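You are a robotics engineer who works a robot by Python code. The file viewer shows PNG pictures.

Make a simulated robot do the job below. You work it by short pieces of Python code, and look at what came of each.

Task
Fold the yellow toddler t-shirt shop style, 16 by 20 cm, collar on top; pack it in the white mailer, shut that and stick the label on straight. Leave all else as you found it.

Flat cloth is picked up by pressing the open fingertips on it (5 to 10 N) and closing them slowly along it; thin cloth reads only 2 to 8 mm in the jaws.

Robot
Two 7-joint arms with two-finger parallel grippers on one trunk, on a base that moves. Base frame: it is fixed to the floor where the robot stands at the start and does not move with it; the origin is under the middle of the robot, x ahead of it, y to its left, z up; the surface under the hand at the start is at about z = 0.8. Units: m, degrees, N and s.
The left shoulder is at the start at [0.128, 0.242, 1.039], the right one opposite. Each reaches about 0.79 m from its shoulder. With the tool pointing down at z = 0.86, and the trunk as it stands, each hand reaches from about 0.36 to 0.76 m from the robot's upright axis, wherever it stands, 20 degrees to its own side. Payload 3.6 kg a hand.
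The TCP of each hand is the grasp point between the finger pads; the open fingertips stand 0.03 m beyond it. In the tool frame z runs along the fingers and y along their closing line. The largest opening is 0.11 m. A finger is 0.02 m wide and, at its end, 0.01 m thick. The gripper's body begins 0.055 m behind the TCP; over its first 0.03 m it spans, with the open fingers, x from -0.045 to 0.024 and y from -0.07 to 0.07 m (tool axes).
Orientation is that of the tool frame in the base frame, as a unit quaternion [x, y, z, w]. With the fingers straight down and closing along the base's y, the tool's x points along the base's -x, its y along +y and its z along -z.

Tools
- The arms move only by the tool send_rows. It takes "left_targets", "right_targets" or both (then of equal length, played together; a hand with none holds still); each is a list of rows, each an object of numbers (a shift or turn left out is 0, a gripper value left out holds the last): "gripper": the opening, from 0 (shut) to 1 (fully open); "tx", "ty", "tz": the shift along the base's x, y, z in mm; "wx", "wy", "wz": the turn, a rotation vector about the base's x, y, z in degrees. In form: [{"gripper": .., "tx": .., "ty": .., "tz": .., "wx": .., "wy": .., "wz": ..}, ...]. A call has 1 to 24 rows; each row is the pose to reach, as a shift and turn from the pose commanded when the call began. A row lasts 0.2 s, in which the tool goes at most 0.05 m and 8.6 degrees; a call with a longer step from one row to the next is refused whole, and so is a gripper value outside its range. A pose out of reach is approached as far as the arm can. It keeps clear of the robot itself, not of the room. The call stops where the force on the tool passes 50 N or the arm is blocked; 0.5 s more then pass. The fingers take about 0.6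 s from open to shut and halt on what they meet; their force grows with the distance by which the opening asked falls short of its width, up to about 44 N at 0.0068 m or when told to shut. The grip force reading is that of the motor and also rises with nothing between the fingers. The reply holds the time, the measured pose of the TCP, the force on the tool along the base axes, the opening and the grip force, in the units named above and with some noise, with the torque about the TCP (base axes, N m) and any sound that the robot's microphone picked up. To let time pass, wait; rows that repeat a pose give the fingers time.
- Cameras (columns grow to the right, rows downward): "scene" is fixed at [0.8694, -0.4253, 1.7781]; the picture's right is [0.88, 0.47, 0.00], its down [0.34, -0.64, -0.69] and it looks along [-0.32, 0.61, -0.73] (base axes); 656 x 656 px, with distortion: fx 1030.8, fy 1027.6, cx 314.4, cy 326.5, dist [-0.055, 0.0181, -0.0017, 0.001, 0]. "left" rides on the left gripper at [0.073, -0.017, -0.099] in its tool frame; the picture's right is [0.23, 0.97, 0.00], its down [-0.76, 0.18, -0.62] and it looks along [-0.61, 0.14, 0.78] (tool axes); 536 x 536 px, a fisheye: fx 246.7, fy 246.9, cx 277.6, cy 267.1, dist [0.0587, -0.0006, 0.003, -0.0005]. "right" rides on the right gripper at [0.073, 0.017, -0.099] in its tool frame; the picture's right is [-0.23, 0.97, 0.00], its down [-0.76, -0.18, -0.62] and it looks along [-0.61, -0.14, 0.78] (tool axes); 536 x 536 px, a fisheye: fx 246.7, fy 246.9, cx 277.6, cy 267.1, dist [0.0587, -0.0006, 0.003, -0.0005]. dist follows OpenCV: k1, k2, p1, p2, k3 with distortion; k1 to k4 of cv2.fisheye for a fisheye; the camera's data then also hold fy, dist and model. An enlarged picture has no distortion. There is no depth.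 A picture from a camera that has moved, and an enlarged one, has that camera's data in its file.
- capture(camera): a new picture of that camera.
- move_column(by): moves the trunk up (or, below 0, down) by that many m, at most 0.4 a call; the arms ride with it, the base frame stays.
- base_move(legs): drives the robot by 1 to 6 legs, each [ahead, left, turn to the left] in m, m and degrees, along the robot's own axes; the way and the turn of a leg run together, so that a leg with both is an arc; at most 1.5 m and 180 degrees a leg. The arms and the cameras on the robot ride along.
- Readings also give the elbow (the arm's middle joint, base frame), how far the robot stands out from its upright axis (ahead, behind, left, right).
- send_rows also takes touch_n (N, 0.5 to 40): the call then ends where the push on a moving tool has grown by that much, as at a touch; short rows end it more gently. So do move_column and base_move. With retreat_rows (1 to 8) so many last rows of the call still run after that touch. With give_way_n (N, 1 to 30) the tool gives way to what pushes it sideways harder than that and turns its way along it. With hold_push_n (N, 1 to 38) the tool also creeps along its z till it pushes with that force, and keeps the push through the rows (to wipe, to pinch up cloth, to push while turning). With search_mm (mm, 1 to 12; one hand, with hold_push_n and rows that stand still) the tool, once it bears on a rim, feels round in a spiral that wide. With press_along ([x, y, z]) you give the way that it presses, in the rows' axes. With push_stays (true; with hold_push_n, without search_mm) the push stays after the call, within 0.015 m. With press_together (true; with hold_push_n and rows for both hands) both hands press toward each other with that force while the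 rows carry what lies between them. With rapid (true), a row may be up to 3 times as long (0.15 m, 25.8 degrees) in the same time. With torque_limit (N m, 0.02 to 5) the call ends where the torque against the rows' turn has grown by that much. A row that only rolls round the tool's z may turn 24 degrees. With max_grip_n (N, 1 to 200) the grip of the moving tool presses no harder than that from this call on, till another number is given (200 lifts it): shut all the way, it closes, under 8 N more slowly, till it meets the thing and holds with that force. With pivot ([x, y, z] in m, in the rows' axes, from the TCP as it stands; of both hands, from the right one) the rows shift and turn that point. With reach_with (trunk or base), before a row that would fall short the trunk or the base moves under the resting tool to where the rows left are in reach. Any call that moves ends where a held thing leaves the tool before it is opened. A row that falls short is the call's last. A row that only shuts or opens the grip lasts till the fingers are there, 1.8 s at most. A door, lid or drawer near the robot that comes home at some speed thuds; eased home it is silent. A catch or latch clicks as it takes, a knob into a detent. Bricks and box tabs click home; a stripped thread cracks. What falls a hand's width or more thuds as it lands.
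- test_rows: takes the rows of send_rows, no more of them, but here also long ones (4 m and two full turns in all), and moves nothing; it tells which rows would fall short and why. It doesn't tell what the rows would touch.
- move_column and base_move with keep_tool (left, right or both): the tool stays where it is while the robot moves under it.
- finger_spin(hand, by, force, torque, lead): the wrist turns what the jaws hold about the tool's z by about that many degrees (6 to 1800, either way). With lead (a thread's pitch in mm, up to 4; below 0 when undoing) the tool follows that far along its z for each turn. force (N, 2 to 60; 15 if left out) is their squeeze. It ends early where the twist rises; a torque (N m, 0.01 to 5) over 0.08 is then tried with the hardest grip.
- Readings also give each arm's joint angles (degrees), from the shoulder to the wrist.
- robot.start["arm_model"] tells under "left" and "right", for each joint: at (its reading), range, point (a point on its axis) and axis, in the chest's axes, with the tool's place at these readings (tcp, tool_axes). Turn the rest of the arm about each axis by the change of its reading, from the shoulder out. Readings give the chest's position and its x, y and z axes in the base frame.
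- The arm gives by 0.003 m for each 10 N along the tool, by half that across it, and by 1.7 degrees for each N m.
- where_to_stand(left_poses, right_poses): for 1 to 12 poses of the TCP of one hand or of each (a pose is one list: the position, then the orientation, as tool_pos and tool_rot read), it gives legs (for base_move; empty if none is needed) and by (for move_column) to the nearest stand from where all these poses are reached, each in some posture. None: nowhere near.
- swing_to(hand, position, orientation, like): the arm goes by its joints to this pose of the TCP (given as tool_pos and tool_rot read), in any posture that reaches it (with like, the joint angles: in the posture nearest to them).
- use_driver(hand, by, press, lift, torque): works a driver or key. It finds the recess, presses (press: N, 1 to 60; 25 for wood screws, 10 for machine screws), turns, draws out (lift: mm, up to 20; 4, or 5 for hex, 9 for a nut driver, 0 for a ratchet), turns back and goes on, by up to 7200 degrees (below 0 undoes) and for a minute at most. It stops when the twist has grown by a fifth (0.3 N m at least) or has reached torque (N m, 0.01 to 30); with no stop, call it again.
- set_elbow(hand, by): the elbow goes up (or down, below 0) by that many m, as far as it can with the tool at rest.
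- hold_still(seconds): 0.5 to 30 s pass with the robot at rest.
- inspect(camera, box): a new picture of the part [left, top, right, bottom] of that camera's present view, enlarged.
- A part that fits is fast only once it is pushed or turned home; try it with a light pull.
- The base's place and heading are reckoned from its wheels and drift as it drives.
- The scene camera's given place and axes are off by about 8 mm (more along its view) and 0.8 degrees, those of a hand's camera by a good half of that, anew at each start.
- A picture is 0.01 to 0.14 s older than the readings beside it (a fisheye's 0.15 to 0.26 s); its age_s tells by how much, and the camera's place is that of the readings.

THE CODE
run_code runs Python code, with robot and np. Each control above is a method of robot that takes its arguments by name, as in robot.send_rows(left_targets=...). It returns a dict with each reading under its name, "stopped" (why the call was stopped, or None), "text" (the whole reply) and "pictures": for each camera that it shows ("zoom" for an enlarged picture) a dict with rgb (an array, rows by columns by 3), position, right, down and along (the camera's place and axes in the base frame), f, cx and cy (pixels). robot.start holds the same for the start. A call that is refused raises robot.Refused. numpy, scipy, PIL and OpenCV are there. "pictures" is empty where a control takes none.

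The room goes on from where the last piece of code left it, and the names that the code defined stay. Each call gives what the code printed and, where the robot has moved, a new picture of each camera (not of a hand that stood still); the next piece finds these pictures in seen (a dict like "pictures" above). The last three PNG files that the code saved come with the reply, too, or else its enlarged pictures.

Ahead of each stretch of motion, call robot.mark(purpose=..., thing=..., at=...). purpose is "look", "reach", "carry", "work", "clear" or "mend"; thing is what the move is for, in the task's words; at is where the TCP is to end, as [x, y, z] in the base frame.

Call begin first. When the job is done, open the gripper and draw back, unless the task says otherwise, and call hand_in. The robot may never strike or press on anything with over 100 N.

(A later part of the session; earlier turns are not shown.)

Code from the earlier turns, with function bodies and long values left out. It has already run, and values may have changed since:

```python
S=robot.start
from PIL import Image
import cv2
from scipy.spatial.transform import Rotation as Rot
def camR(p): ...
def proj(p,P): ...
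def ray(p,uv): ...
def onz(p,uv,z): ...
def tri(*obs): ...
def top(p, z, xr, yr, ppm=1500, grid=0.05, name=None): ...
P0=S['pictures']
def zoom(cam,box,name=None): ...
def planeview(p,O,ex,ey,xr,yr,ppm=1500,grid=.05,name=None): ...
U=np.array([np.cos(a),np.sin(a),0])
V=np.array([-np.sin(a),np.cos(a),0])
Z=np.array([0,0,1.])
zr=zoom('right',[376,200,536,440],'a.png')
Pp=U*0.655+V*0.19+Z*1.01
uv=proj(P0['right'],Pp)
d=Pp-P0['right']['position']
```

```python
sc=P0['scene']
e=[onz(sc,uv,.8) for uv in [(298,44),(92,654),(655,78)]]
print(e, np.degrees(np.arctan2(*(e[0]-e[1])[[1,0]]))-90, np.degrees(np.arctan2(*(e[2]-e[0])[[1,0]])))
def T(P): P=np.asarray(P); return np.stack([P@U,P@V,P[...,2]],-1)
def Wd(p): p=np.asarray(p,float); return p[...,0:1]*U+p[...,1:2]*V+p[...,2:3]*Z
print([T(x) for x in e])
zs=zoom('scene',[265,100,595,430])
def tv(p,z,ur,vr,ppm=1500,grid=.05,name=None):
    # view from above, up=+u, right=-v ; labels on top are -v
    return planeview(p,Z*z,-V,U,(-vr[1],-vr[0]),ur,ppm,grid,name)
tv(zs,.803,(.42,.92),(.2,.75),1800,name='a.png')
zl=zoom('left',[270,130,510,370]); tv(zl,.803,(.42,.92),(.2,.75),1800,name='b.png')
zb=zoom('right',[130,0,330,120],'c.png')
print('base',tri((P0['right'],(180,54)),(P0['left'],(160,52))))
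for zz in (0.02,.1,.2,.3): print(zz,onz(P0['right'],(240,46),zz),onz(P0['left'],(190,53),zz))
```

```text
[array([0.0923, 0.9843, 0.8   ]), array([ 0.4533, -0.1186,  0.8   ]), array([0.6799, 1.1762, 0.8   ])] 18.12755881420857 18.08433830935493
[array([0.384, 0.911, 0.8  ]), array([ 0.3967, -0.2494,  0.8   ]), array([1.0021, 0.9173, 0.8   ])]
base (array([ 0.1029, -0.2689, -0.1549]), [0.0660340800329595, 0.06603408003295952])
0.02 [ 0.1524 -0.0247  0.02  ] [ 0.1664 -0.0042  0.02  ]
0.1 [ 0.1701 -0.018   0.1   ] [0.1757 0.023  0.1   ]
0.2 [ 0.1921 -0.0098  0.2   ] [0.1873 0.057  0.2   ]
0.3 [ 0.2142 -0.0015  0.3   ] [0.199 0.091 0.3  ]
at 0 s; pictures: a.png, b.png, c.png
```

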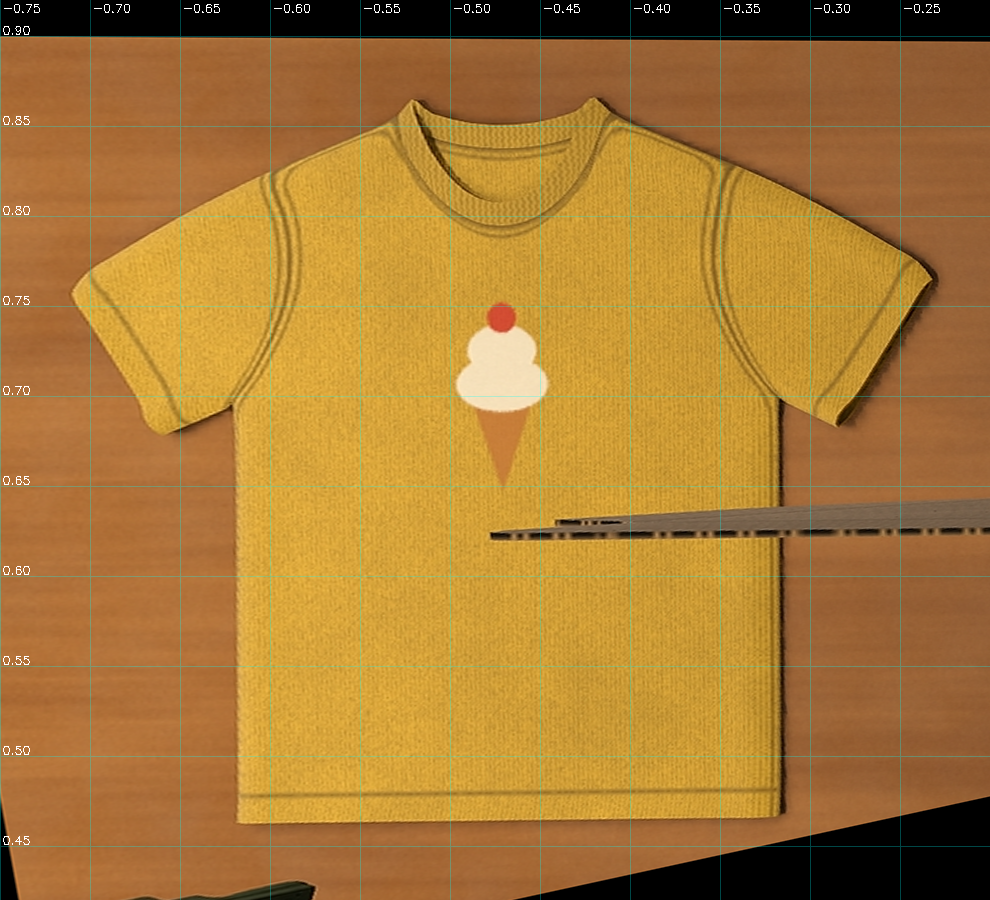

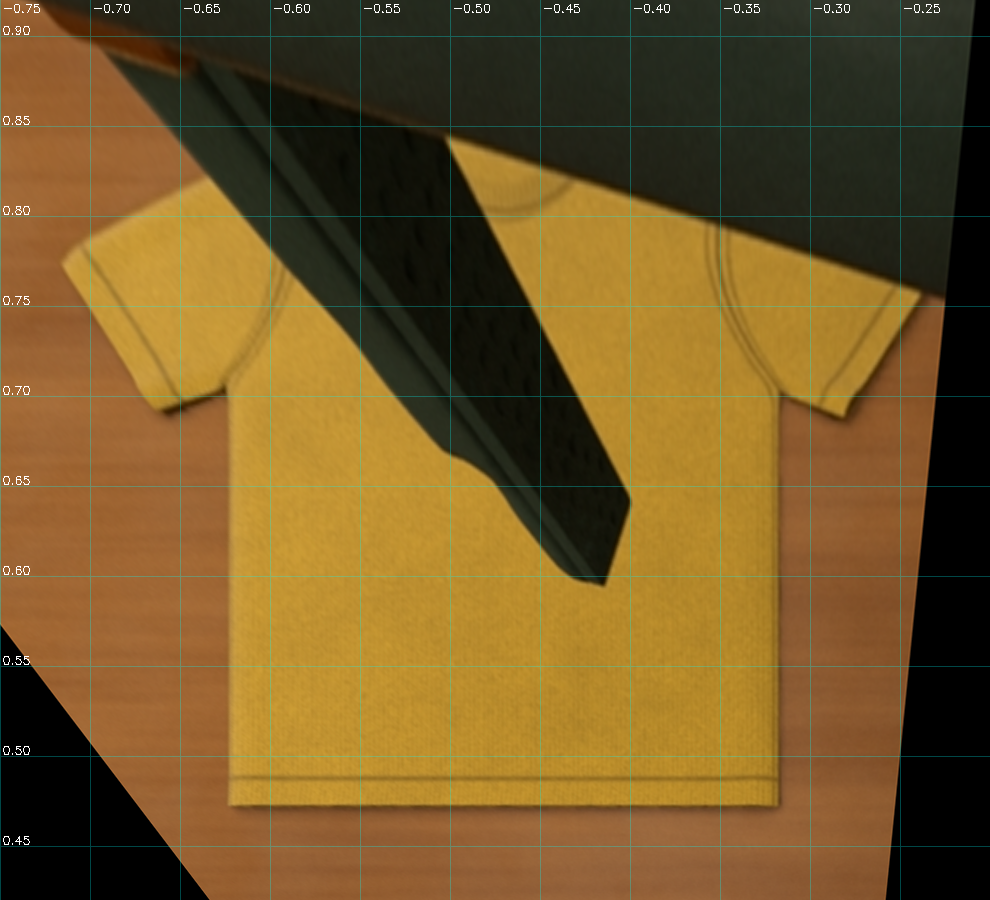

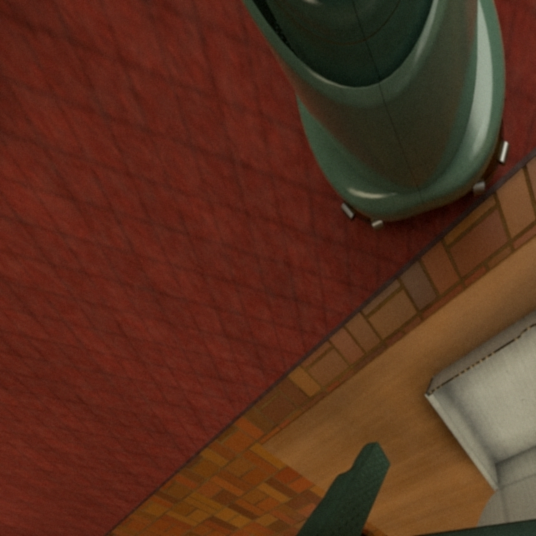

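```python
R0=Rot.from_matrix(np.stack([U,V,Z],1))   # table frame -> base
RD=Rot.from_quat([0,1,0,0])
def ori(yaw=0,tu=0,tv_=0):
    """table-frame tool orientation: yaw about z; fingers lean toward +u by tu, toward +v by tv_"""
    return Rot.from_rotvec(np.radians([tv_,-tu,0]))*Rot.from_euler('z',yaw,degrees=True)*RD
last=dict(S)
def meas(h,r=None):
    r=r or last
    return T(np.array(r[h+'_tool_pos'])), R0.inv()*Rot.from_quat(r[h+'_tool_rot'])
def row(p0,q0,p,q,g=None):
    d=Wd(np.asarray(p)-p0)*1000; w=Wd((q*q0.inv()).as_rotvec(degrees=True))
    o=dict(tx=float(d[0]),ty=float(d[1]),tz=float(d[2]),wx=float(w[0]),wy=float(w[1]),wz=float(w[2]))
    if g is not None: o['gripper']=float(np.clip(g/0.11,0,1))
    return o
def base_now():
    x,y,h=last['robot x, y, heading']; p=T(np.array([x,y,0.])); return p[0],p[1],h-17.5
def vtest(stand,L=None,Rr=None):
    u,v,h=base_now(); Q=Rot.from_euler('z',h-stand[2],degrees=True)
    kw={}
    for hand,ps in(('left',L),('right',Rr)):
        if ps is None: continue
        p0,q0=meas(hand)
        kw[hand+'_targets']=[row(p0,q0,Q.apply(np.array(p)-[stand[0],stand[1],0])+[u,v,0],Q*q) for p,q in ps]
    r=robot.test_rows(**kw); return r['text']
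st=(0.10,0.62,0)
L=[((.485,.55,.93),ori()),((.485,.55,.83),ori()),((.55,.65,1.0),ori(-30)),((.70,.73,1.15),ori(-60,15)),((.82,.74,1.18),ori(-90,25)),((.66,.74,1.0),ori(-90,30)),((.51,.74,.83),ori(-90,30)),((.73,.74,.83),ori(-90,0))]
Rr=[((.815,.55,.93),ori(0,15)),((.815,.55,.83),ori(0,15)),((.83,.49,1.0),ori(-30,15)),((.85,.44,1.15),ori(-60,20)),((.82,.41,1.18),ori(-90,25)),((.66,.41,1.0),ori(-90,30)),((.51,.41,.83),ori(-90,30)),((.80,.45,.83),ori(-90,10))]
print(vtest(st,L,Rr))
print(vtest(st,L,None))
print(vtest(st,None,Rr))
zl=zoom('left',[150,0,536,386],'a.png')
planeview(P0['left'],Z*0,-V,U,(-1.6,.5),(-.6,1.0),450,.2,'b.png');
```

```text
left hand would fall short: row 1, 2, 3, 4, 5, 6, 7, 8 (row 1: joint 2 at its end (1 is at the shoulder); short by 0.177 m and 0.0 degrees; another posture of the arm reaches the last pose; with reach_with the robot looks for a place from which the rows are in reach)
right hand would fall short: row 4, 5, 7 (row 4: the arm is stretched; short by 0.064 m and 12.0 degrees; another posture of the arm reaches the last pose; with reach_with the robot looks for a place from which the rows are in reach)
left hand would fall short: row 1, 2, 3, 4, 5, 6, 7, 8 (row 1: the arm would meet the other arm; short by 0.212 m and 0.0 degrees; another posture of the arm reaches the last pose; with reach_with the robot looks for a place from which the rows are in reach)
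right hand would fall short: row 4, 5, 7 (row 4: the arm is stretched; short by 0.068 m and 13.0 degrees; another posture of the arm reaches the last pose; with reach_with the robot looks for a place from which the rows are in reach)
at 0 s; pictures: scene, a.png, b.png
```

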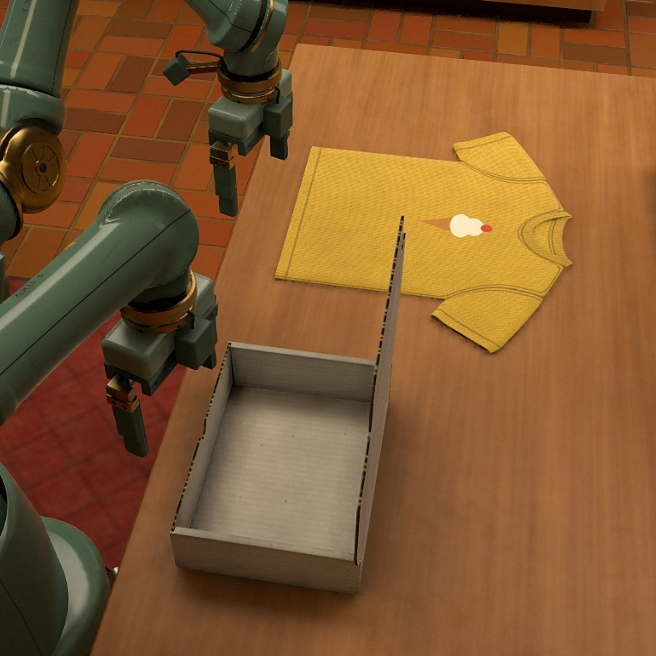

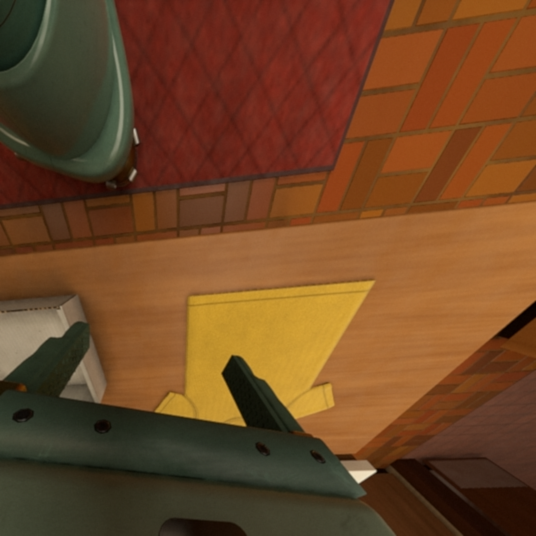

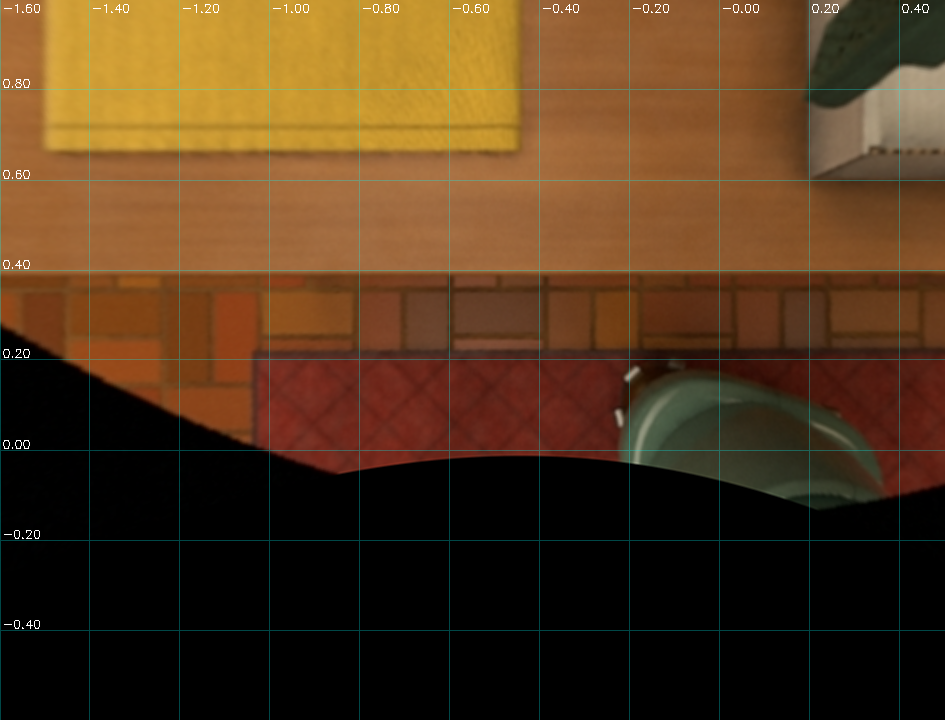

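```python
from scipy.optimize import least_squares
AM=S['arm_model']
def rodr(a,t):
    K=np.array([[0,-a[2],a[1]],[a[2],0,-a[0]],[-a[1],a[0],0]]); return np.eye(3)+np.sin(t)*K+(1-np.cos(t))*K@K
def fk(h,q):
    m=AM[h]; R=np.eye(3); t=np.zeros(3); pts=[]; ax=[]
    for i in range(7):
        p=np.array(m['point'][i]); a=np.array(m['axis'][i]); a=a/np.linalg.norm(a)
        pts.append(R@p+t); ax.append(R@a)
        Ri=rodr(a,np.radians(q[i]-m['at'][i])); t=t+R@(p-Ri@p); R=R@Ri
    return R@np.array(m['tcp'])+t, R@np.array(m['tool_axes']).T, np.array(pts), np.array(ax)
CH=(np.array(S['chest position']),np.array(S['chest axes']).T)
def tochest(stand,p,q,ch=CH):
    Q=Rot.from_euler('z',-stand[2],degrees=True)
    pr=Q.apply(np.array(p)-[stand[0],stand[1],0]); Rr_=(Q*q).as_matrix()
    return ch[1].T@(pr-ch[0]), ch[1].T@Rr_
def fromchest(stand,P,ch=CH):
    Q=Rot.from_euler('z',stand[2],degrees=True)
    return Q.apply(P@ch[1].T+ch[0])+[stand[0],stand[1],0]
def ik(h,pc,Rc,q0,it=60,pull=0.03):
    rg=np.array(AM[h]['range']); q=np.array(q0,float); mid=rg.mean(1); hw=(rg[:,1]-rg[:,0])/2
    for k in range(it):
        p,R,pts,ax=fk(h,q)
        e=np.r_[pc-p,0.3*Rot.from_matrix(Rc@R.T).as_rotvec()]
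        J=np.vstack([np.cross(ax,p-pts).T,0.3*ax.T])
        Jp=J.T@np.linalg.inv(J@J.T+1e-4*np.eye(6))
        dq=Jp@e
        if k<it-10: dq+=(np.eye(7)-Jp@J)@(-pull*((q-mid)/hw)**5*3)
        dq*=min(1,.25/np.abs(dq).max())
        q=np.clip(q+np.degrees(dq),rg[:,0]+2,rg[:,1]-2)
        if k>12 and np.abs(dq).max()<1e-4: break
    p,R,pts,ax=fk(h,q)
    return q,np.linalg.norm(pc-p),np.degrees(np.linalg.norm(Rot.from_matrix(Rc@R.T).as_rotvec())),pts
def sols(h,stand,p,o,n=30,ch=CH):
    rng=np.random.default_rng(0); rg=np.array(AM[h]['range']); out=[]
    pc,Rc=tochest(stand,p,o,ch)
    for i in range(n):
        q,ep,er,pts=ik(h,pc,Rc,rng.uniform(rg[:,0],rg[:,1]),100)
        if ep<.002 and er<1 and all(np.abs(q-x[0]).max()>30 for x in out): out.append((q,fromchest(stand,pts[3],ch)))
    return out
def follow(h,stand,ps,q0,ch=CH,verbose=True):
    q=q0; res=[]
    for i,(p,o) in enumerate(ps):
        if i:
            pp,oo=ps[i-1]
            for s in(.25,.5,.75):
                q,*_=ik(h,*tochest(stand,np.array(pp)*(1-s)+np.array(p)*s,Rot.from_rotvec((o*oo.inv()).as_rotvec()*s)*oo,ch),q,20)
        q,ep,er,pts=ik(h,*tochest(stand,p,o,ch),q,30)
        res.append((q,ep,er))
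        if verbose: print('  ',np.round(p,3),np.round(q).astype(int),'err %.3f %.1f'%(ep,er),'elbow',np.round(fromchest(stand,pts[3],ch),2))
    return res
for h,ps in(('left',L),('right',Rr)):
    for q,el in sols(h,st,*ps[1]):
        print(h,np.round(q),el)
        if el[2]>.95: follow(h,st,ps[1:],q)
```

```text
left [ 110.    0.  -95.  107. -121.  102. -105.] [0.5396 0.8329 1.0486]
   [0.485 0.55  0.83 ] [ 114    0  -99  107 -115   95 -102] err 0.000 0.0 elbow [0.54 0.83 1.07]
   [0.55 0.65 1.  ] [ 137   19  -95  105  -96  106 -160] err 0.000 0.0 elbow [0.49 0.93 1.19]
   [0.7  0.73 1.15] [ 155   15 -114   68  -91  110 -170] err 0.001 59.9 elbow [0.44 0.92 1.26]
   [0.82 0.74 1.18] [ 143   -4 -121   17  -92  110 -170] err 0.008 116.9 elbow [0.49 0.81 1.21]
   [0.66 0.74 1.  ] [ 164   22 -134  113  -93   60 -170] err 0.000 38.9 elbow [0.41 0.96 1.28]
   [0.51 0.74 0.83] [ 148   12 -138  142 -144   68 -148] err 0.037 5.2 elbow [0.48 0.91 1.23]
   [0.73 0.74 0.83] [ 124   16 -122   73  -89   82 -170] err 0.001 75.5 elbow [0.53 0.93 1.11]
left [ 115.   -1. -100.  107.  123.  -94.  135.] [0.5374 0.8293 1.0746]
   [0.485 0.55  0.83 ] [ 116   -1 -100  107  123  -93  134] err 0.000 0.0 elbow [0.54 0.83 1.08]
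   [0.55 0.65 1.  ] [ 132   19  -89  104  152 -113   94] err 0.000 0.0 elbow [0.51 0.93 1.16]
   [0.7  0.73 1.15] [ 140   18  -86   67  151 -132   40] err 0.000 0.0 elbow [0.48 0.93 1.21]
   [0.82 0.74 1.18] [ 137   -9  -54    7   96 -121  -34] err 0.008 1.1 elbow [0.48 0.79 1.2 ]
   [0.66 0.74 1.  ] [  10   85  145    4  162 -162 -127] err 0.738 113.8 elbow [0.2  1.17 1.03]
   [0.51 0.74 0.83] [ 168  145  121    4  109  -80 -170] err 0.863 120.6 elbow [0.11 1.02 0.8 ]
   [0.73 0.74 0.83] [ 168  145  135    4  108  -80 -170] err 1.036 85.4 elbow [0.11 1.02 0.8 ]
right [ 113.    6. -109.   52. -108.   81. -157.] [0.5404 0.3743 1.0594]
   [0.815 0.55  0.83 ] [ 113    6 -109   52 -108   81 -157] err 0.000 0.0 elbow [0.54 0.37 1.06]
   [0.83 0.49 1.  ] [ 128    8 -107   41 -106  101 -150] err 0.000 0.0 elbow [0.52 0.36 1.14]
   [0.85 0.44 1.15] [ 140    2 -116   18  -97  111 -142] err 0.024 3.1 elbow [0.5  0.39 1.19]
   [0.82 0.41 1.18] [ 142    6 -109   20 -107  114 -114] err 0.000 0.0 elbow [0.49 0.37 1.21]
   [0.66 0.41 1.  ] [ 134   50  -98  118 -127   98  -52] err 0.000 0.0 elbow [0.43 0.16 1.14]
   [0.51 0.41 0.83] [ 119   60 -116  142 -162   99  -20] err 0.077 12.7 elbow [0.41 0.12 1.06]
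   [0.8  0.45 0.83] [ 112   21 -104   62 -112   87  -75] err 0.000 0.0 elbow [0.53 0.29 1.06]
right [  79.  -14.  -12.   52.   42. -124.   61.] [0.5064 0.4604 0.9219]
right [  88.    1.  -49.   52.   77. -115.   74.] [0.5286 0.3956 0.9534]
   [0.815 0.55  0.83 ] [  90    2  -54   52   81 -113   75] err 0.000 0.0 elbow [0.53 0.39 0.96]
   [0.83 0.49 1.  ] [ 113    6  -61   41  105 -124  103] err 0.000 0.0 elbow [0.54 0.37 1.08]
   [0.85 0.44 1.15] [ 129    1  -38   18   83 -128  117] err 0.025 4.2 elbow [0.51 0.39 1.17]
   [0.82 0.41 1.18] [ 130    1  -24   20   75 -134  147] err 0.000 0.0 elbow [0.51 0.39 1.18]
   [0.66 0.41 1.  ] [ 165   38 -137  118  116  -65  170] err 0.000 5.3 elbow [0.38 0.2  1.24]
   [0.51 0.41 0.83] [ 115   61 -110  142   83  -99  170] err 0.067 39.3 elbow [0.4  0.12 1.05]
   [0.8  0.45 0.83] [ 111   22 -102   62  118  -89  157] err 0.000 0.0 elbow [0.53 0.29 1.05]
at 0 s; pictures: none, as the robot has not moved
```

```python
def seq(u1,vc):
    L=[];Rr=[]
    m0=np.array([.65,.55]); m1=np.array([u1+.29,vc+.016])
    for s in np.linspace(0,1,6):
        yw=-90*s; d=np.array([np.cos(np.radians(yw)),np.sin(np.radians(yw))])*.169
        m=m0+(m1-m0)*s**2; z=.83+.33*s
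        L.append(((*(m-d),z),ori(yw,35*s))); Rr.append(((*(m+d),z),ori(yw,12+23*s)))
    for s in(.33,.66,1):
        L.append(((u1+.29-.28*s,vc+.185,1.16-.33*s),ori(-90,35-10*s))); Rr.append(((u1+.29-.28*s,vc-.153,1.16-.33*s),ori(-90,35-10*s)))
    for (a,b,z1,z2,t) in[(.215,.29,.83,.83,0),(.16,.16,.89,.96,10),(.105,.03,.84,.84,25)]:
        L.append(((u1+a,vc+.185,z1),ori(-90,t))); Rr.append(((u1+b,vc-.06,z2),ori(-90,max(t,10))))
    return L,Rr
L,Rr=seq(.55,.55)
for st in[(.10,.58,0),(.12,.56,0)]:
    print(st)
    follow('left',st,L,[115,0,-100,107,123,-94,135])
    follow('right',st,Rr,[113,6,-109,52,-108,81,-157])
def pose7(p,o): return [*map(float,Wd(np.array(p))),*map(float,(R0*o).as_quat())]
r=robot.where_to_stand(left_poses=[pose7(*x) for x in L],right_poses=[pose7(*x) for x in Rr]); print(r['text'])
```

```text
(0.1, 0.58, 0)
   [0.481 0.55  0.83 ] [ 117    6 -102  115  121  -91  135] err 0.000 0.0 elbow [0.54 0.83 1.09]
   [0.497 0.603 0.896] [126  17 -97 124 126 -97 118] err 0.000 0.0 elbow [0.52 0.88 1.13]
   [0.544 0.652 0.962] [ 131   28  -92  123  132 -106   93] err 0.000 0.0 elbow [0.49 0.94 1.15]
   [0.619 0.692 1.028] [ 133   33  -87  112  133 -114   62] err 0.000 0.0 elbow [0.48 0.97 1.16]
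   [0.719 0.721 1.094] [ 131   30  -82   88  125 -118   26] err 0.000 0.0 elbow [0.49 0.95 1.16]
   [0.84  0.735 1.16 ] [ 129   10  -68   42  103 -113  -24] err 0.000 0.0 elbow [0.51 0.85 1.16]
   [0.748 0.735 1.051] [ 121   32  -78   91  112 -114    5] err 0.000 0.0 elbow [0.5  0.96 1.11]
   [0.655 0.735 0.942] [ 116   42  -86  119  107 -108   21] err 0.000 0.0 elbow [0.48 1.01 1.08]
   [0.56  0.735 0.83 ] [ 104   45  -95  138   92 -107   38] err 0.000 0.0 elbow [0.47 1.02 1.02]
   [0.765 0.735 0.83 ] [ 102   20  -83   62  120 -112  -12] err 0.000 0.0 elbow [0.53 0.9  1.01]
   [0.71  0.735 0.89 ] [ 109   33  -85   92  118 -110    4] err 0.000 0.0 elbow [0.51 0.97 1.05]
   [0.655 0.735 0.84 ] [ 101   42  -88  118   92 -102   19] err 0.000 0.0 elbow [0.48 1.01 1.01]
   [0.819 0.55  0.83 ] [ 110   -6 -108   33 -106   87 -166] err 0.000 0.0 elbow [0.54 0.4  1.05]
   [0.818 0.498 0.896] [ 119    8 -107   54 -109   87 -142] err 0.000 0.0 elbow [0.54 0.32 1.09]
   [0.817 0.453 0.962] [ 126   17 -105   63 -111   89 -125] err 0.000 0.0 elbow [0.52 0.27 1.13]
   [0.818 0.419 1.028] [ 132   22 -103   65 -113   92 -111] err 0.000 0.0 elbow [0.5  0.25 1.16]
   [0.824 0.4   1.094] [ 136   22 -100   60 -115   95  -99] err 0.000 0.0 elbow [0.49 0.25 1.18]
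   [0.84  0.397 1.16 ] [ 140   15  -99   45 -115   97  -90] err 0.000 0.0 elbow [0.49 0.28 1.2 ]
   [0.748 0.397 1.051] [ 136   36  -99   92 -122   95  -62] err 0.000 0.0 elbow [0.47 0.18 1.16]
   [0.655 0.397 0.942] [ 129   46 -101  120 -131   94  -42] err 0.000 0.0 elbow [0.45 0.13 1.12]
   [0.56  0.397 0.83 ] [ 118   50 -111  140 -148   93  -23] err 0.000 0.0 elbow [0.45 0.12 1.07]
   [0.84 0.49 0.83] [ 108   -4 -103   24 -109   91  -90] err 0.000 0.0 elbow [0.54 0.39 1.04]
   [0.71 0.49 0.96] [ 129   21 -101   84 -110  101  -60] err 0.000 0.0 elbow [0.51 0.25 1.14]
   [0.58 0.49 0.84] [ 124   28 -112  129 -139   90  -11] err 0.000 0.0 elbow [0.51 0.22 1.11]
(0.12, 0.56, 0)
   [0.481 0.55  0.83 ] [ 119    9 -103  122  120  -89  138] err 0.000 0.0 elbow [0.56 0.82 1.09]
   [0.497 0.603 0.896] [128  20 -98 131 126 -95 120] err 0.000 0.0 elbow [0.53 0.88 1.14]
   [0.544 0.652 0.962] [ 133   32  -92  129  133 -105   94] err 0.000 0.0 elbow [0.5  0.94 1.16]
   [0.619 0.692 1.028] [ 134   38  -88  117  134 -114   63] err 0.000 0.0 elbow [0.48 0.97 1.16]
   [0.719 0.721 1.094] [ 132   34  -82   95  128 -118   28] err 0.000 0.0 elbow [0.49 0.95 1.16]
   [0.84  0.735 1.16 ] [ 129   18  -70   54  109 -116  -18] err 0.000 0.0 elbow [0.53 0.87 1.16]
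   [0.748 0.735 1.051] [ 123   37  -79   97  115 -113    6] err 0.000 0.0 elbow [0.5  0.97 1.12]
   [0.655 0.735 0.942] [ 117   47  -87  125  108 -108   22] err 0.000 0.0 elbow [0.48 1.01 1.08]
   [0.56  0.735 0.83 ] [ 103   50  -95  142   91 -108   39] err 0.009 1.6 elbow [0.47 1.02 1.02]
   [0.765 0.735 0.83 ] [ 103   27  -85   71  121 -111  -10] err 0.000 0.0 elbow [0.54 0.92 1.02]
   [0.71  0.735 0.89 ] [ 110   38  -86   99  119 -109    6] err 0.000 0.0 elbow [0.51 0.97 1.05]
   [0.655 0.735 0.84 ] [ 101   47  -88  124   92 -102   20] err 0.000 0.0 elbow [0.48 1.01 1.01]
   [0.819 0.55  0.83 ] [ 112   -4 -108   42 -107   86 -158] err 0.000 0.0 elbow [0.56 0.37 1.05]
   [0.818 0.498 0.896] [ 121    8 -107   60 -110   87 -136] err 0.000 0.0 elbow [0.55 0.3  1.1 ]
   [0.817 0.453 0.962] [ 127   17 -105   69 -112   89 -119] err 0.000 0.0 elbow [0.54 0.25 1.13]
   [0.818 0.419 1.028] [ 133   22 -102   71 -114   93 -105] err 0.000 0.0 elbow [0.52 0.23 1.16]
   [0.824 0.4   1.094] [ 137   23 -100   67 -116   96  -94] err 0.000 0.0 elbow [0.51 0.22 1.18]
   [0.84  0.397 1.16 ] [ 141   17  -99   53 -116   98  -84] err 0.000 0.0 elbow [0.51 0.25 1.2 ]
   [0.748 0.397 1.051] [ 137   35  -98   97 -122   97  -58] err 0.000 0.0 elbow [0.49 0.16 1.17]
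   [0.655 0.397 0.942] [ 130   44 -101  124 -131   95  -37] err 0.000 0.0 elbow [0.48 0.12 1.13]
   [0.56  0.397 0.83 ] [ 121   44 -113  142 -149   94  -15] err 0.005 0.8 elbow [0.49 0.12 1.08]
   [0.84 0.49 0.83] [ 110    1 -105   39 -110   89  -78] err 0.000 0.0 elbow [0.56 0.34 1.05]
   [0.71 0.49 0.96] [ 129   20 -101   87 -110  101  -55] err 0.000 0.0 elbow [0.53 0.24 1.15]
   [0.58 0.49 0.84] [ 125   23 -112  130 -139   90   -5] err 0.000 0.0 elbow [0.54 0.22 1.12]
legs: None
by: None
at 0 s; pictures: scene
```

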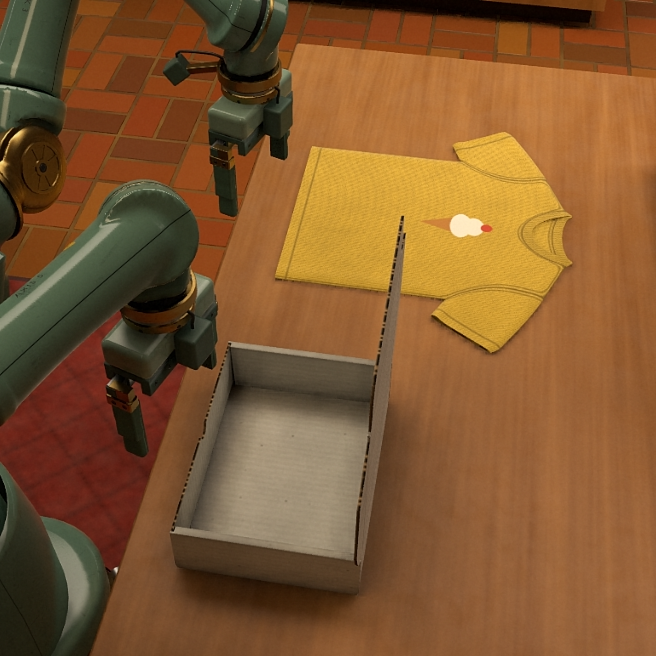

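```python
HIST=[]
def upd(r,show=True):
    global last
    for k,v in r.items():
        if k not in('pictures',): last[k]=v
    if show: status(r)
    return r
def status(r=None):
    r=r or last
    s='t=%.1f stop=%s'%(last['t'],r.get('stopped'))
    for h in('left','right'):
        p,q=meas(h); zz=q.apply([0,0,1]); yy=q.apply([0,1,0])
        s+='\n  %s p=%s z=%s y=%s F=%s w=%.4f gf=%.1f'%(h[0].upper(),np.round(p,4),np.round(zz,2),np.round(yy,2),np.round(T(np.array(last[h+'_ft_force'])),1),last[h+'_width'],last[h+'_gripper_force'])
    for l in r.get('text','').split('\n'):
        if not any(l.startswith(k) for k in('t:','left_','right_','trunk','robot x','stands','chest')) and l.strip(): s+='\n  | '+l
    print(s)
def leg_to(stand):
    u,v,h=base_now(); d=Rot.from_euler('z',-h,degrees=True).apply([stand[0]-u,stand[1]-v,0])[:2]
    th=np.radians(stand[2]-h)
    Vm=np.eye(2) if abs(th)<1e-4 else np.array([[np.sin(th),-(1-np.cos(th))],[1-np.cos(th),np.sin(th)]])/th
    a=np.linalg.solve(Vm,d); return [float(a[0]),float(a[1]),float(np.degrees(th))]
lg=leg_to((.105,.56,0)); print(lg)
robot.mark(purpose='reach',thing='yellow toddler t-shirt',at=[float(x) for x in Wd(np.array([.58,.61,1.04]))])
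r=upd(robot.base_move(legs=[lg])); print(r['text']); print(base_now())
```

```text
[0.016637153927791446, 0.5729959226093768, 17.8]
t=4.0 stop=None
  L p=[0.4575 0.9518 1.0292] z=[-0.01  0.01 -1.  ] y=[-0.02  1.    0.01] F=[ 0.   0.1 -0.2] w=0.1100 gf=0.0
  R p=[0.5695 0.6136 1.0397] z=[-0.  0. -1.] y=[-0.02  1.    0.  ] F=[-0.   0.2 -0.1] w=0.1100 gf=0.0
t: 4.0
left_tool_pos: [0.1501, 1.0453, 1.0292]
left_tool_rot: [-0.162, 0.987, 0.003, -0.004]
left_ft_force: [0.0, 0.1, -0.2]
left_wrist_torque: [-0.02, 0.01, 0.0]
left_width: 0.11
left_gripper_force: 0.0
left_joint angles: [34.6, 134.2, -6.6, 124.2, 161.3, -94.5, 48.5]
left_elbow: [-0.1347, 1.0301, 1.253]
right_tool_pos: [0.3586, 0.7564, 1.0397]
right_tool_rot: [-0.16, 0.987, 0.0, -0.002]
right_ft_force: [-0.1, 0.2, -0.1]
right_wrist_torque: [-0.03, -0.01, 0.01]
right_width: 0.11
right_gripper_force: 0.0
right_joint angles: [136.5, 2.8, -90.7, 82.6, -99.7, 115.6, -137.5]
right_elbow: [0.38, 0.469, 1.19]
trunk travel left (down, up): [-0.158, 0.605]
robot x, y, heading: [-0.0713, 0.5585, 18.6]
stands out: [0.53, 0.28, 0.54, 0.3]
chest position: [0.0296, 0.5923, 1.0495]
chest axes: [[0.9034, 0.3039, -0.3026], [-0.319, 0.9478, -0.0005], [0.2866, 0.097, 0.9531]]
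(np.float64(0.09994417043478795), np.float64(0.5540912404975394), 1.1000000000000014)
at 4 s; pictures: scene, right, left
```

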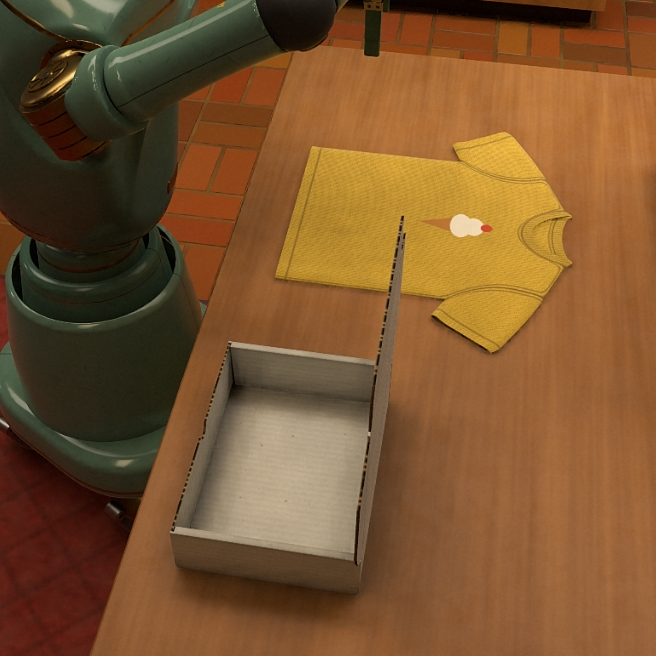

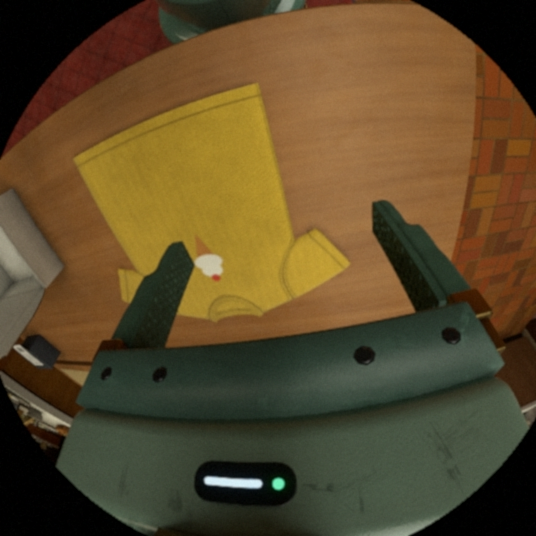

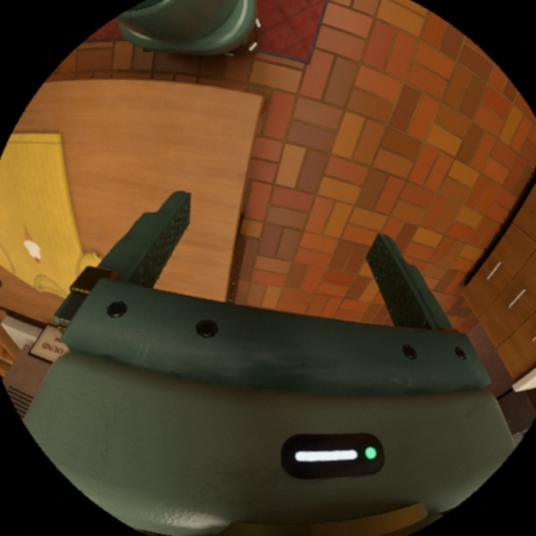

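```python
P1={k:v for k,v in seen.items()}
z=zoom('right',[0,305,90,395],'a.png'); zp1=z
z=zoom('left',[0,290,110,400],'b.png')
zr=zoom('right',[60,70,360,370]); tv(zr,.803,(.42,.92),(.2,.75),1800,name='c.png')
print(T(onz(P1['right'],(50,362),.8)), T(ray(P1['right'],(22,350))))
```

```text
[ 1.0505 -0.4765  0.8   ] [ 0.3437 -0.9066 -0.2449]
at 4 s; pictures: a.png, b.png, c.png
```

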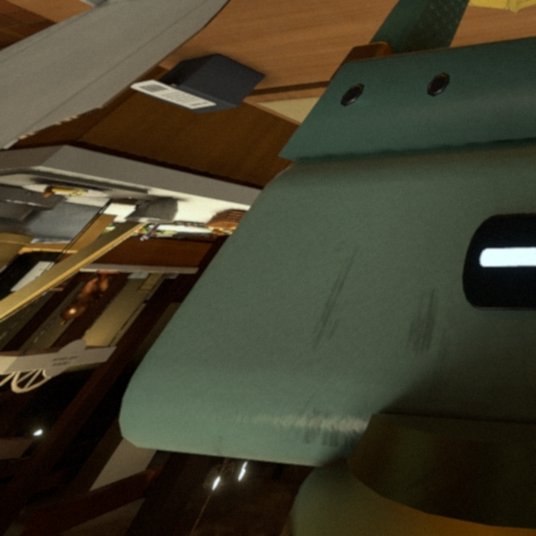

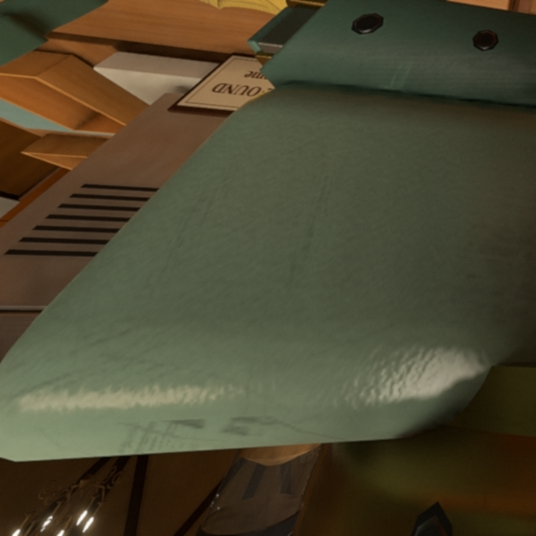

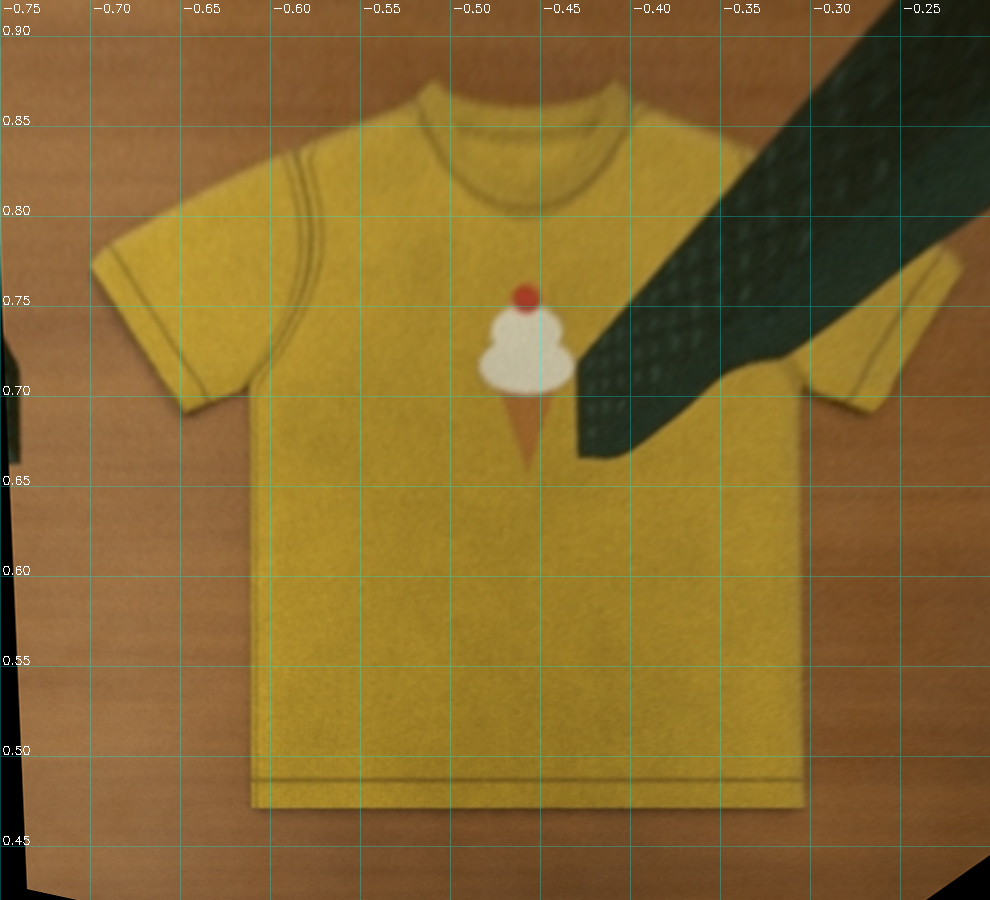

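```python
from scipy.interpolate import PchipInterpolator, CubicSpline
from scipy.spatial.transform import RotationSpline
CMD={}
def resync(*hs):
    for h in hs or ('left','right'):
        p,q=meas(h); CMD[h]=[p.copy(),q,None]
resync()
def plan(paths,vmax=.16,wmax=35,n=None,ease=True):
    """paths: {hand:[(p,ori,g),...]} same count; returns {hand:[(p,q,g)]} rows"""
    full={}
    for h,w in paths.items():
        g0=CMD[h][2] if CMD[h][2] is not None else last[h+'_width']
        f=[(CMD[h][0],CMD[h][1],g0)]
        for x in w:
            f.append((np.array(x[0],float),x[1] if x[1] is not None else f[-1][1],x[2] if len(x)>2 and x[2] is not None else f[-1][2]))
        full[h]=f
    K=len(f); seg=np.zeros(K-1)
    for f in full.values():
        for i in range(K-1):
            seg[i]=max(seg[i],np.linalg.norm(f[i+1][0]-f[i][0])/vmax,np.degrees((f[i+1][1]*f[i][1].inv()).magnitude())/wmax,1e-3)
    s=np.r_[0,np.cumsum(seg)]; Tt=s[-1]
    n=n or max(2,int(np.ceil(Tt*(1.2 if ease else 1)/.2)))
    t=np.arange(1,n+1)/n
    if ease:
        a=.17; vm=1/(1-a)
        t=np.where(t<a,vm*t*t/(2*a),np.where(t>1-a,1-vm*(1-t)**2/(2*a),vm*(t-a/2)))
    t=t*Tt; out={}
    for h,f in full.items():
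        P=PchipInterpolator(s,np.array([x[0] for x in f]))(t)
        rv=PchipInterpolator(s,np.array([(x[1]*f[0][1].inv()).as_rotvec() for x in f]))(t)
        G=np.interp(t,s,[x[2] for x in f]); useg=any(len(x)>2 and x[2] is not None for x in paths[h])
        out[h]=[(P[i],Rot.from_rotvec(rv[i])*f[0][1],G[i] if useg else None) for i in range(n)]
    return out
def send(rows,show=True,**kw):
    n=len(next(iter(rows.values()))); k=int(np.ceil(n/24)); b=np.linspace(0,n,k+1).round().astype(int)
    for i in range(k):
        a={h+'_targets':[row(CMD[h][0],CMD[h][1],*x) for x in R_[b[i]:b[i+1]]] for h,R_ in rows.items()}
        r=upd(robot.send_rows(**a,**kw),False)
        for h,R_ in rows.items():
            x=R_[b[i+1]-1]; CMD[h]=[np.array(x[0]),x[1],x[2] if x[2] is not None else CMD[h][2]]
        bad=r['stopped'] or 'short' in r['text']
        if bad or any(k_ in kw for k_ in('hold_push_n','give_way_n')):
            for h in rows:
                g=CMD[h][2]; resync(h); CMD[h][2]=g
        if bad: break
    if show: status(r)
    return r
def trows(rows):
    n=len(next(iter(rows.values()))); idx=np.unique(np.linspace(0,n-1,min(n,24)).round().astype(int))
    t=robot.test_rows(**{h+'_targets':[row(CMD[h][0],CMD[h][1],*R_[i]) for i in idx] for h,R_ in rows.items()})['text']
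    return t
def go(left=None,right=None,vmax=.16,wmax=35,n=None,ease=True,test=True,show=True,**kw):
    rows=plan({h:w for h,w in(('left',left),('right',right)) if w},vmax,wmax,n,ease)
    if test:
        t=trows(rows)
        if 'fall short' in t and 'no row' not in t.lower(): raise RuntimeError(t)
    return send(rows,show,**kw)
def mark(purpose,thing,p): robot.mark(purpose=purpose,thing=thing,at=[round(float(x),4) for x in Wd(np.array(p,float))])
SH='yellow toddler t-shirt'
rows=plan({'right':[((.826,.538,.885),ori(0,17),.04)]}); print(trows(rows))
print(follow('right',base_now(),[((.826,.538,.885),ori(0,17)),((.826,.538,.828),ori(0,17))],[113,6,-109,52,-108,81,-157]))
print(follow('left',base_now(),[((.486,.538,.90),ori(0,0)),((.486,.538,.828),ori(0,0))],[117,6,-102,115,121,-91,135]))
```

```text
every row is in reach
   [0.826 0.538 0.885] [ 117   -3 -108   40 -107   87 -161] err 0.000 0.0 elbow [0.54 0.36 1.08]
   [0.826 0.538 0.828] [ 111   -3 -109   40 -109   81 -157] err 0.000 0.0 elbow [0.54 0.37 1.05]
[(array([ 116.844 ,   -3.0294, -108.0897,   40.3848, -106.9509,   86.6772,
       -160.7955]), np.float64(1.110400975329155e-07), np.float64(1.5536968694524217e-05)), (array([ 110.9945,   -3.0841, -108.5874,   40.38  , -108.7357,   80.9548,
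       -157.1618]), np.float64(5.762708384508757e-05), np.float64(0.009792401320959692))]
   [0.486 0.538 0.9  ] [127   8 -97 115 134 -94 130] err 0.000 0.0 elbow [0.52 0.82 1.14]
   [0.486 0.538 0.828] [ 118    7 -103  115  121  -89  132] err 0.000 0.0 elbow [0.53 0.81 1.09]
[(array([127.0106,   8.4864, -97.1634, 114.7141, 134.1262, -93.8317,
       130.4155]), np.float64(4.55117337258501e-08), np.float64(1.0878006112083131e-05)), (array([ 118.3809,    7.0722, -103.2251,  115.408 ,  121.0143,  -89.0642,
        131.539 ]), np.float64(3.6083938343312056e-08), np.float64(8.457376499492702e-06))]
at 4 s; pictures: scene
```

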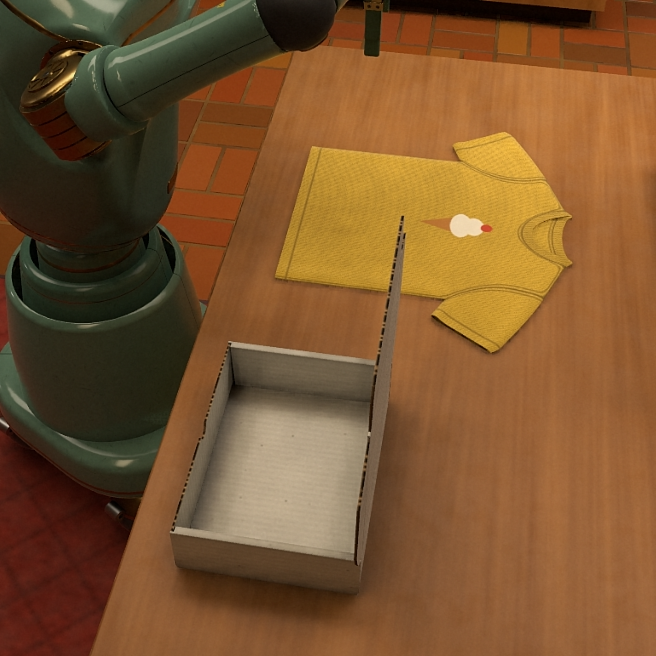

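```python
mark('reach',SH,(.824,.538,.885))
go(right=[((.824,.538,.885),ori(0,14),.04)],vmax=.2)
mark('reach',SH,(.49,.54,.92))
p7=pose7((.49,.54,.92),ori())
try:
    r=upd(robot.swing_to(hand='left',position=p7[:3],orientation=p7[3:],like=[127,8,-97,115,134,-94,130])); resync('left')
except robot.Refused as e: print('REF',e)
print(last['left_joint angles'],last['right_joint angles'],T(np.array(last['left_elbow'])),T(np.array(last['right_elbow'])))
```

```text
t=7.3 stop=None
  L p=[0.4578 0.9512 1.0292] z=[-0.01  0.01 -1.  ] y=[-0.02  1.    0.01] F=[ 0.2 -0.1  0. ] w=0.1100 gf=0.0
  R p=[0.8233 0.5376 0.8841] z=[ 0.24  0.   -0.97] y=[-0.  1.  0.] F=[-0.1 -0.2  0.3] w=0.0394 gf=0.0
  | right joints allow a turn about the tool's z of: [350.0, 0.0]
t=11.8 stop=None
  L p=[0.49   0.5396 0.9197] z=[ 0. -0. -1.] y=[-0.  1. -0.] F=[ 0.3 -0.2  0. ] w=0.1100 gf=0.0
  R p=[0.8233 0.5375 0.8839] z=[ 0.24  0.   -0.97] y=[-0.  1.  0.] F=[-0.1 -0.1  0.4] w=0.0394 gf=0.1
[130.3, 9.4, -97.5, 113.7, 137.0, -93.0, 127.7] [114.7, -5.6, -104.9, 33.4, -109.0, 91.3, -167.1] [0.5095 0.8249 1.1561] [0.5345 0.3779 1.0692]
at 12 s; pictures: scene, right, left
```

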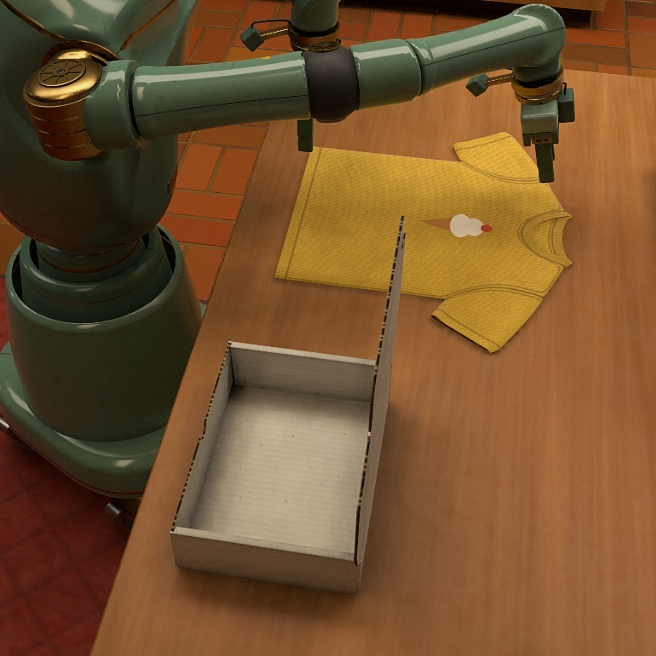

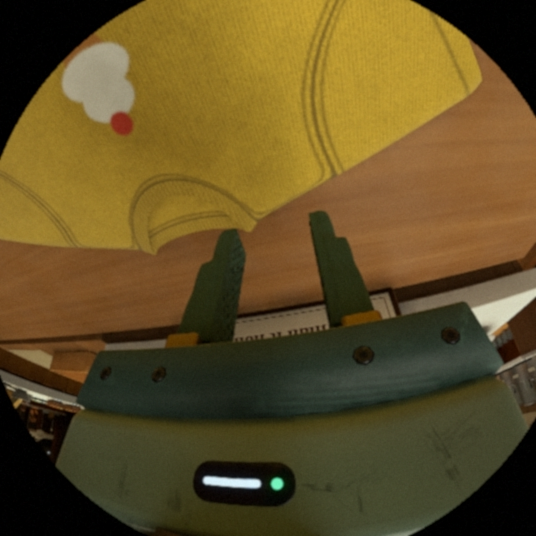

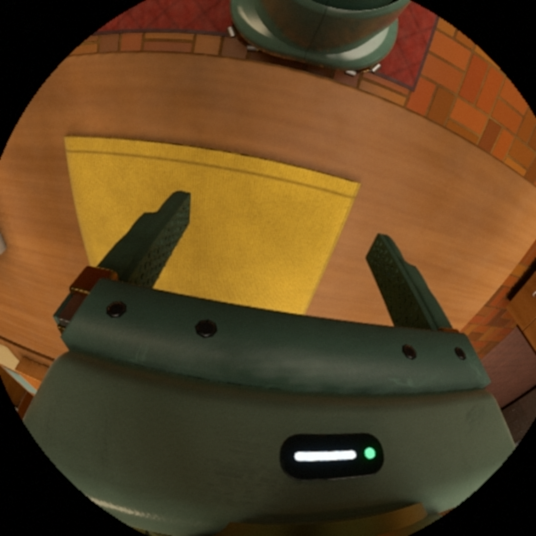

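```python
P2={k:v for k,v in seen.items()}
def toolpts(h,pts,r=None):
    r=r or last
    return np.array(r[h+'_tool_pos'])+Rot.from_quat(r[h+'_tool_rot']).apply(pts)
def fingers(h):
    w=last[h+'_width']/2
    return [toolpts(h,[[x,s*y,.03] for x,y in[(.01,w),(.01,w+.01),(-.01,w+.01),(-.01,w)]]) for s in(-1,1)]
def over(z,polys,name,sc=1.5,col=(255,0,255)):
    im=cv2.resize(z['rgb'],None,fx=sc,fy=sc,interpolation=cv2.INTER_CUBIC)
    for P in polys:
        uv=(proj(z,np.array(P))+.5)*sc-.5
        cv2.polylines(im,[np.round(uv*16).astype(np.int32)],True,col,1,cv2.LINE_AA,4)
    Image.fromarray(im).save(name); return im
zr=zoom('right',[200,160,360,320]); over(zr,fingers('right'),'a.png')
zr2=zoom('right',[60,20,440,400]); i1=tv(zr2,.803,(.70,.92),(.35,.70),2400,.02)
zl2=zoom('left',[50,40,410,400]); i2=tv(zl2,.803,(.42,.60),(.29,.64),2400,.02)
Image.fromarray(np.vstack([i1,i2])).save('b.png')
zl=zoom('left',[150,110,420,380]); over(zl,fingers('left'),'c.png');
```

```text
at 12 s; pictures: a.png, b.png, c.png
```

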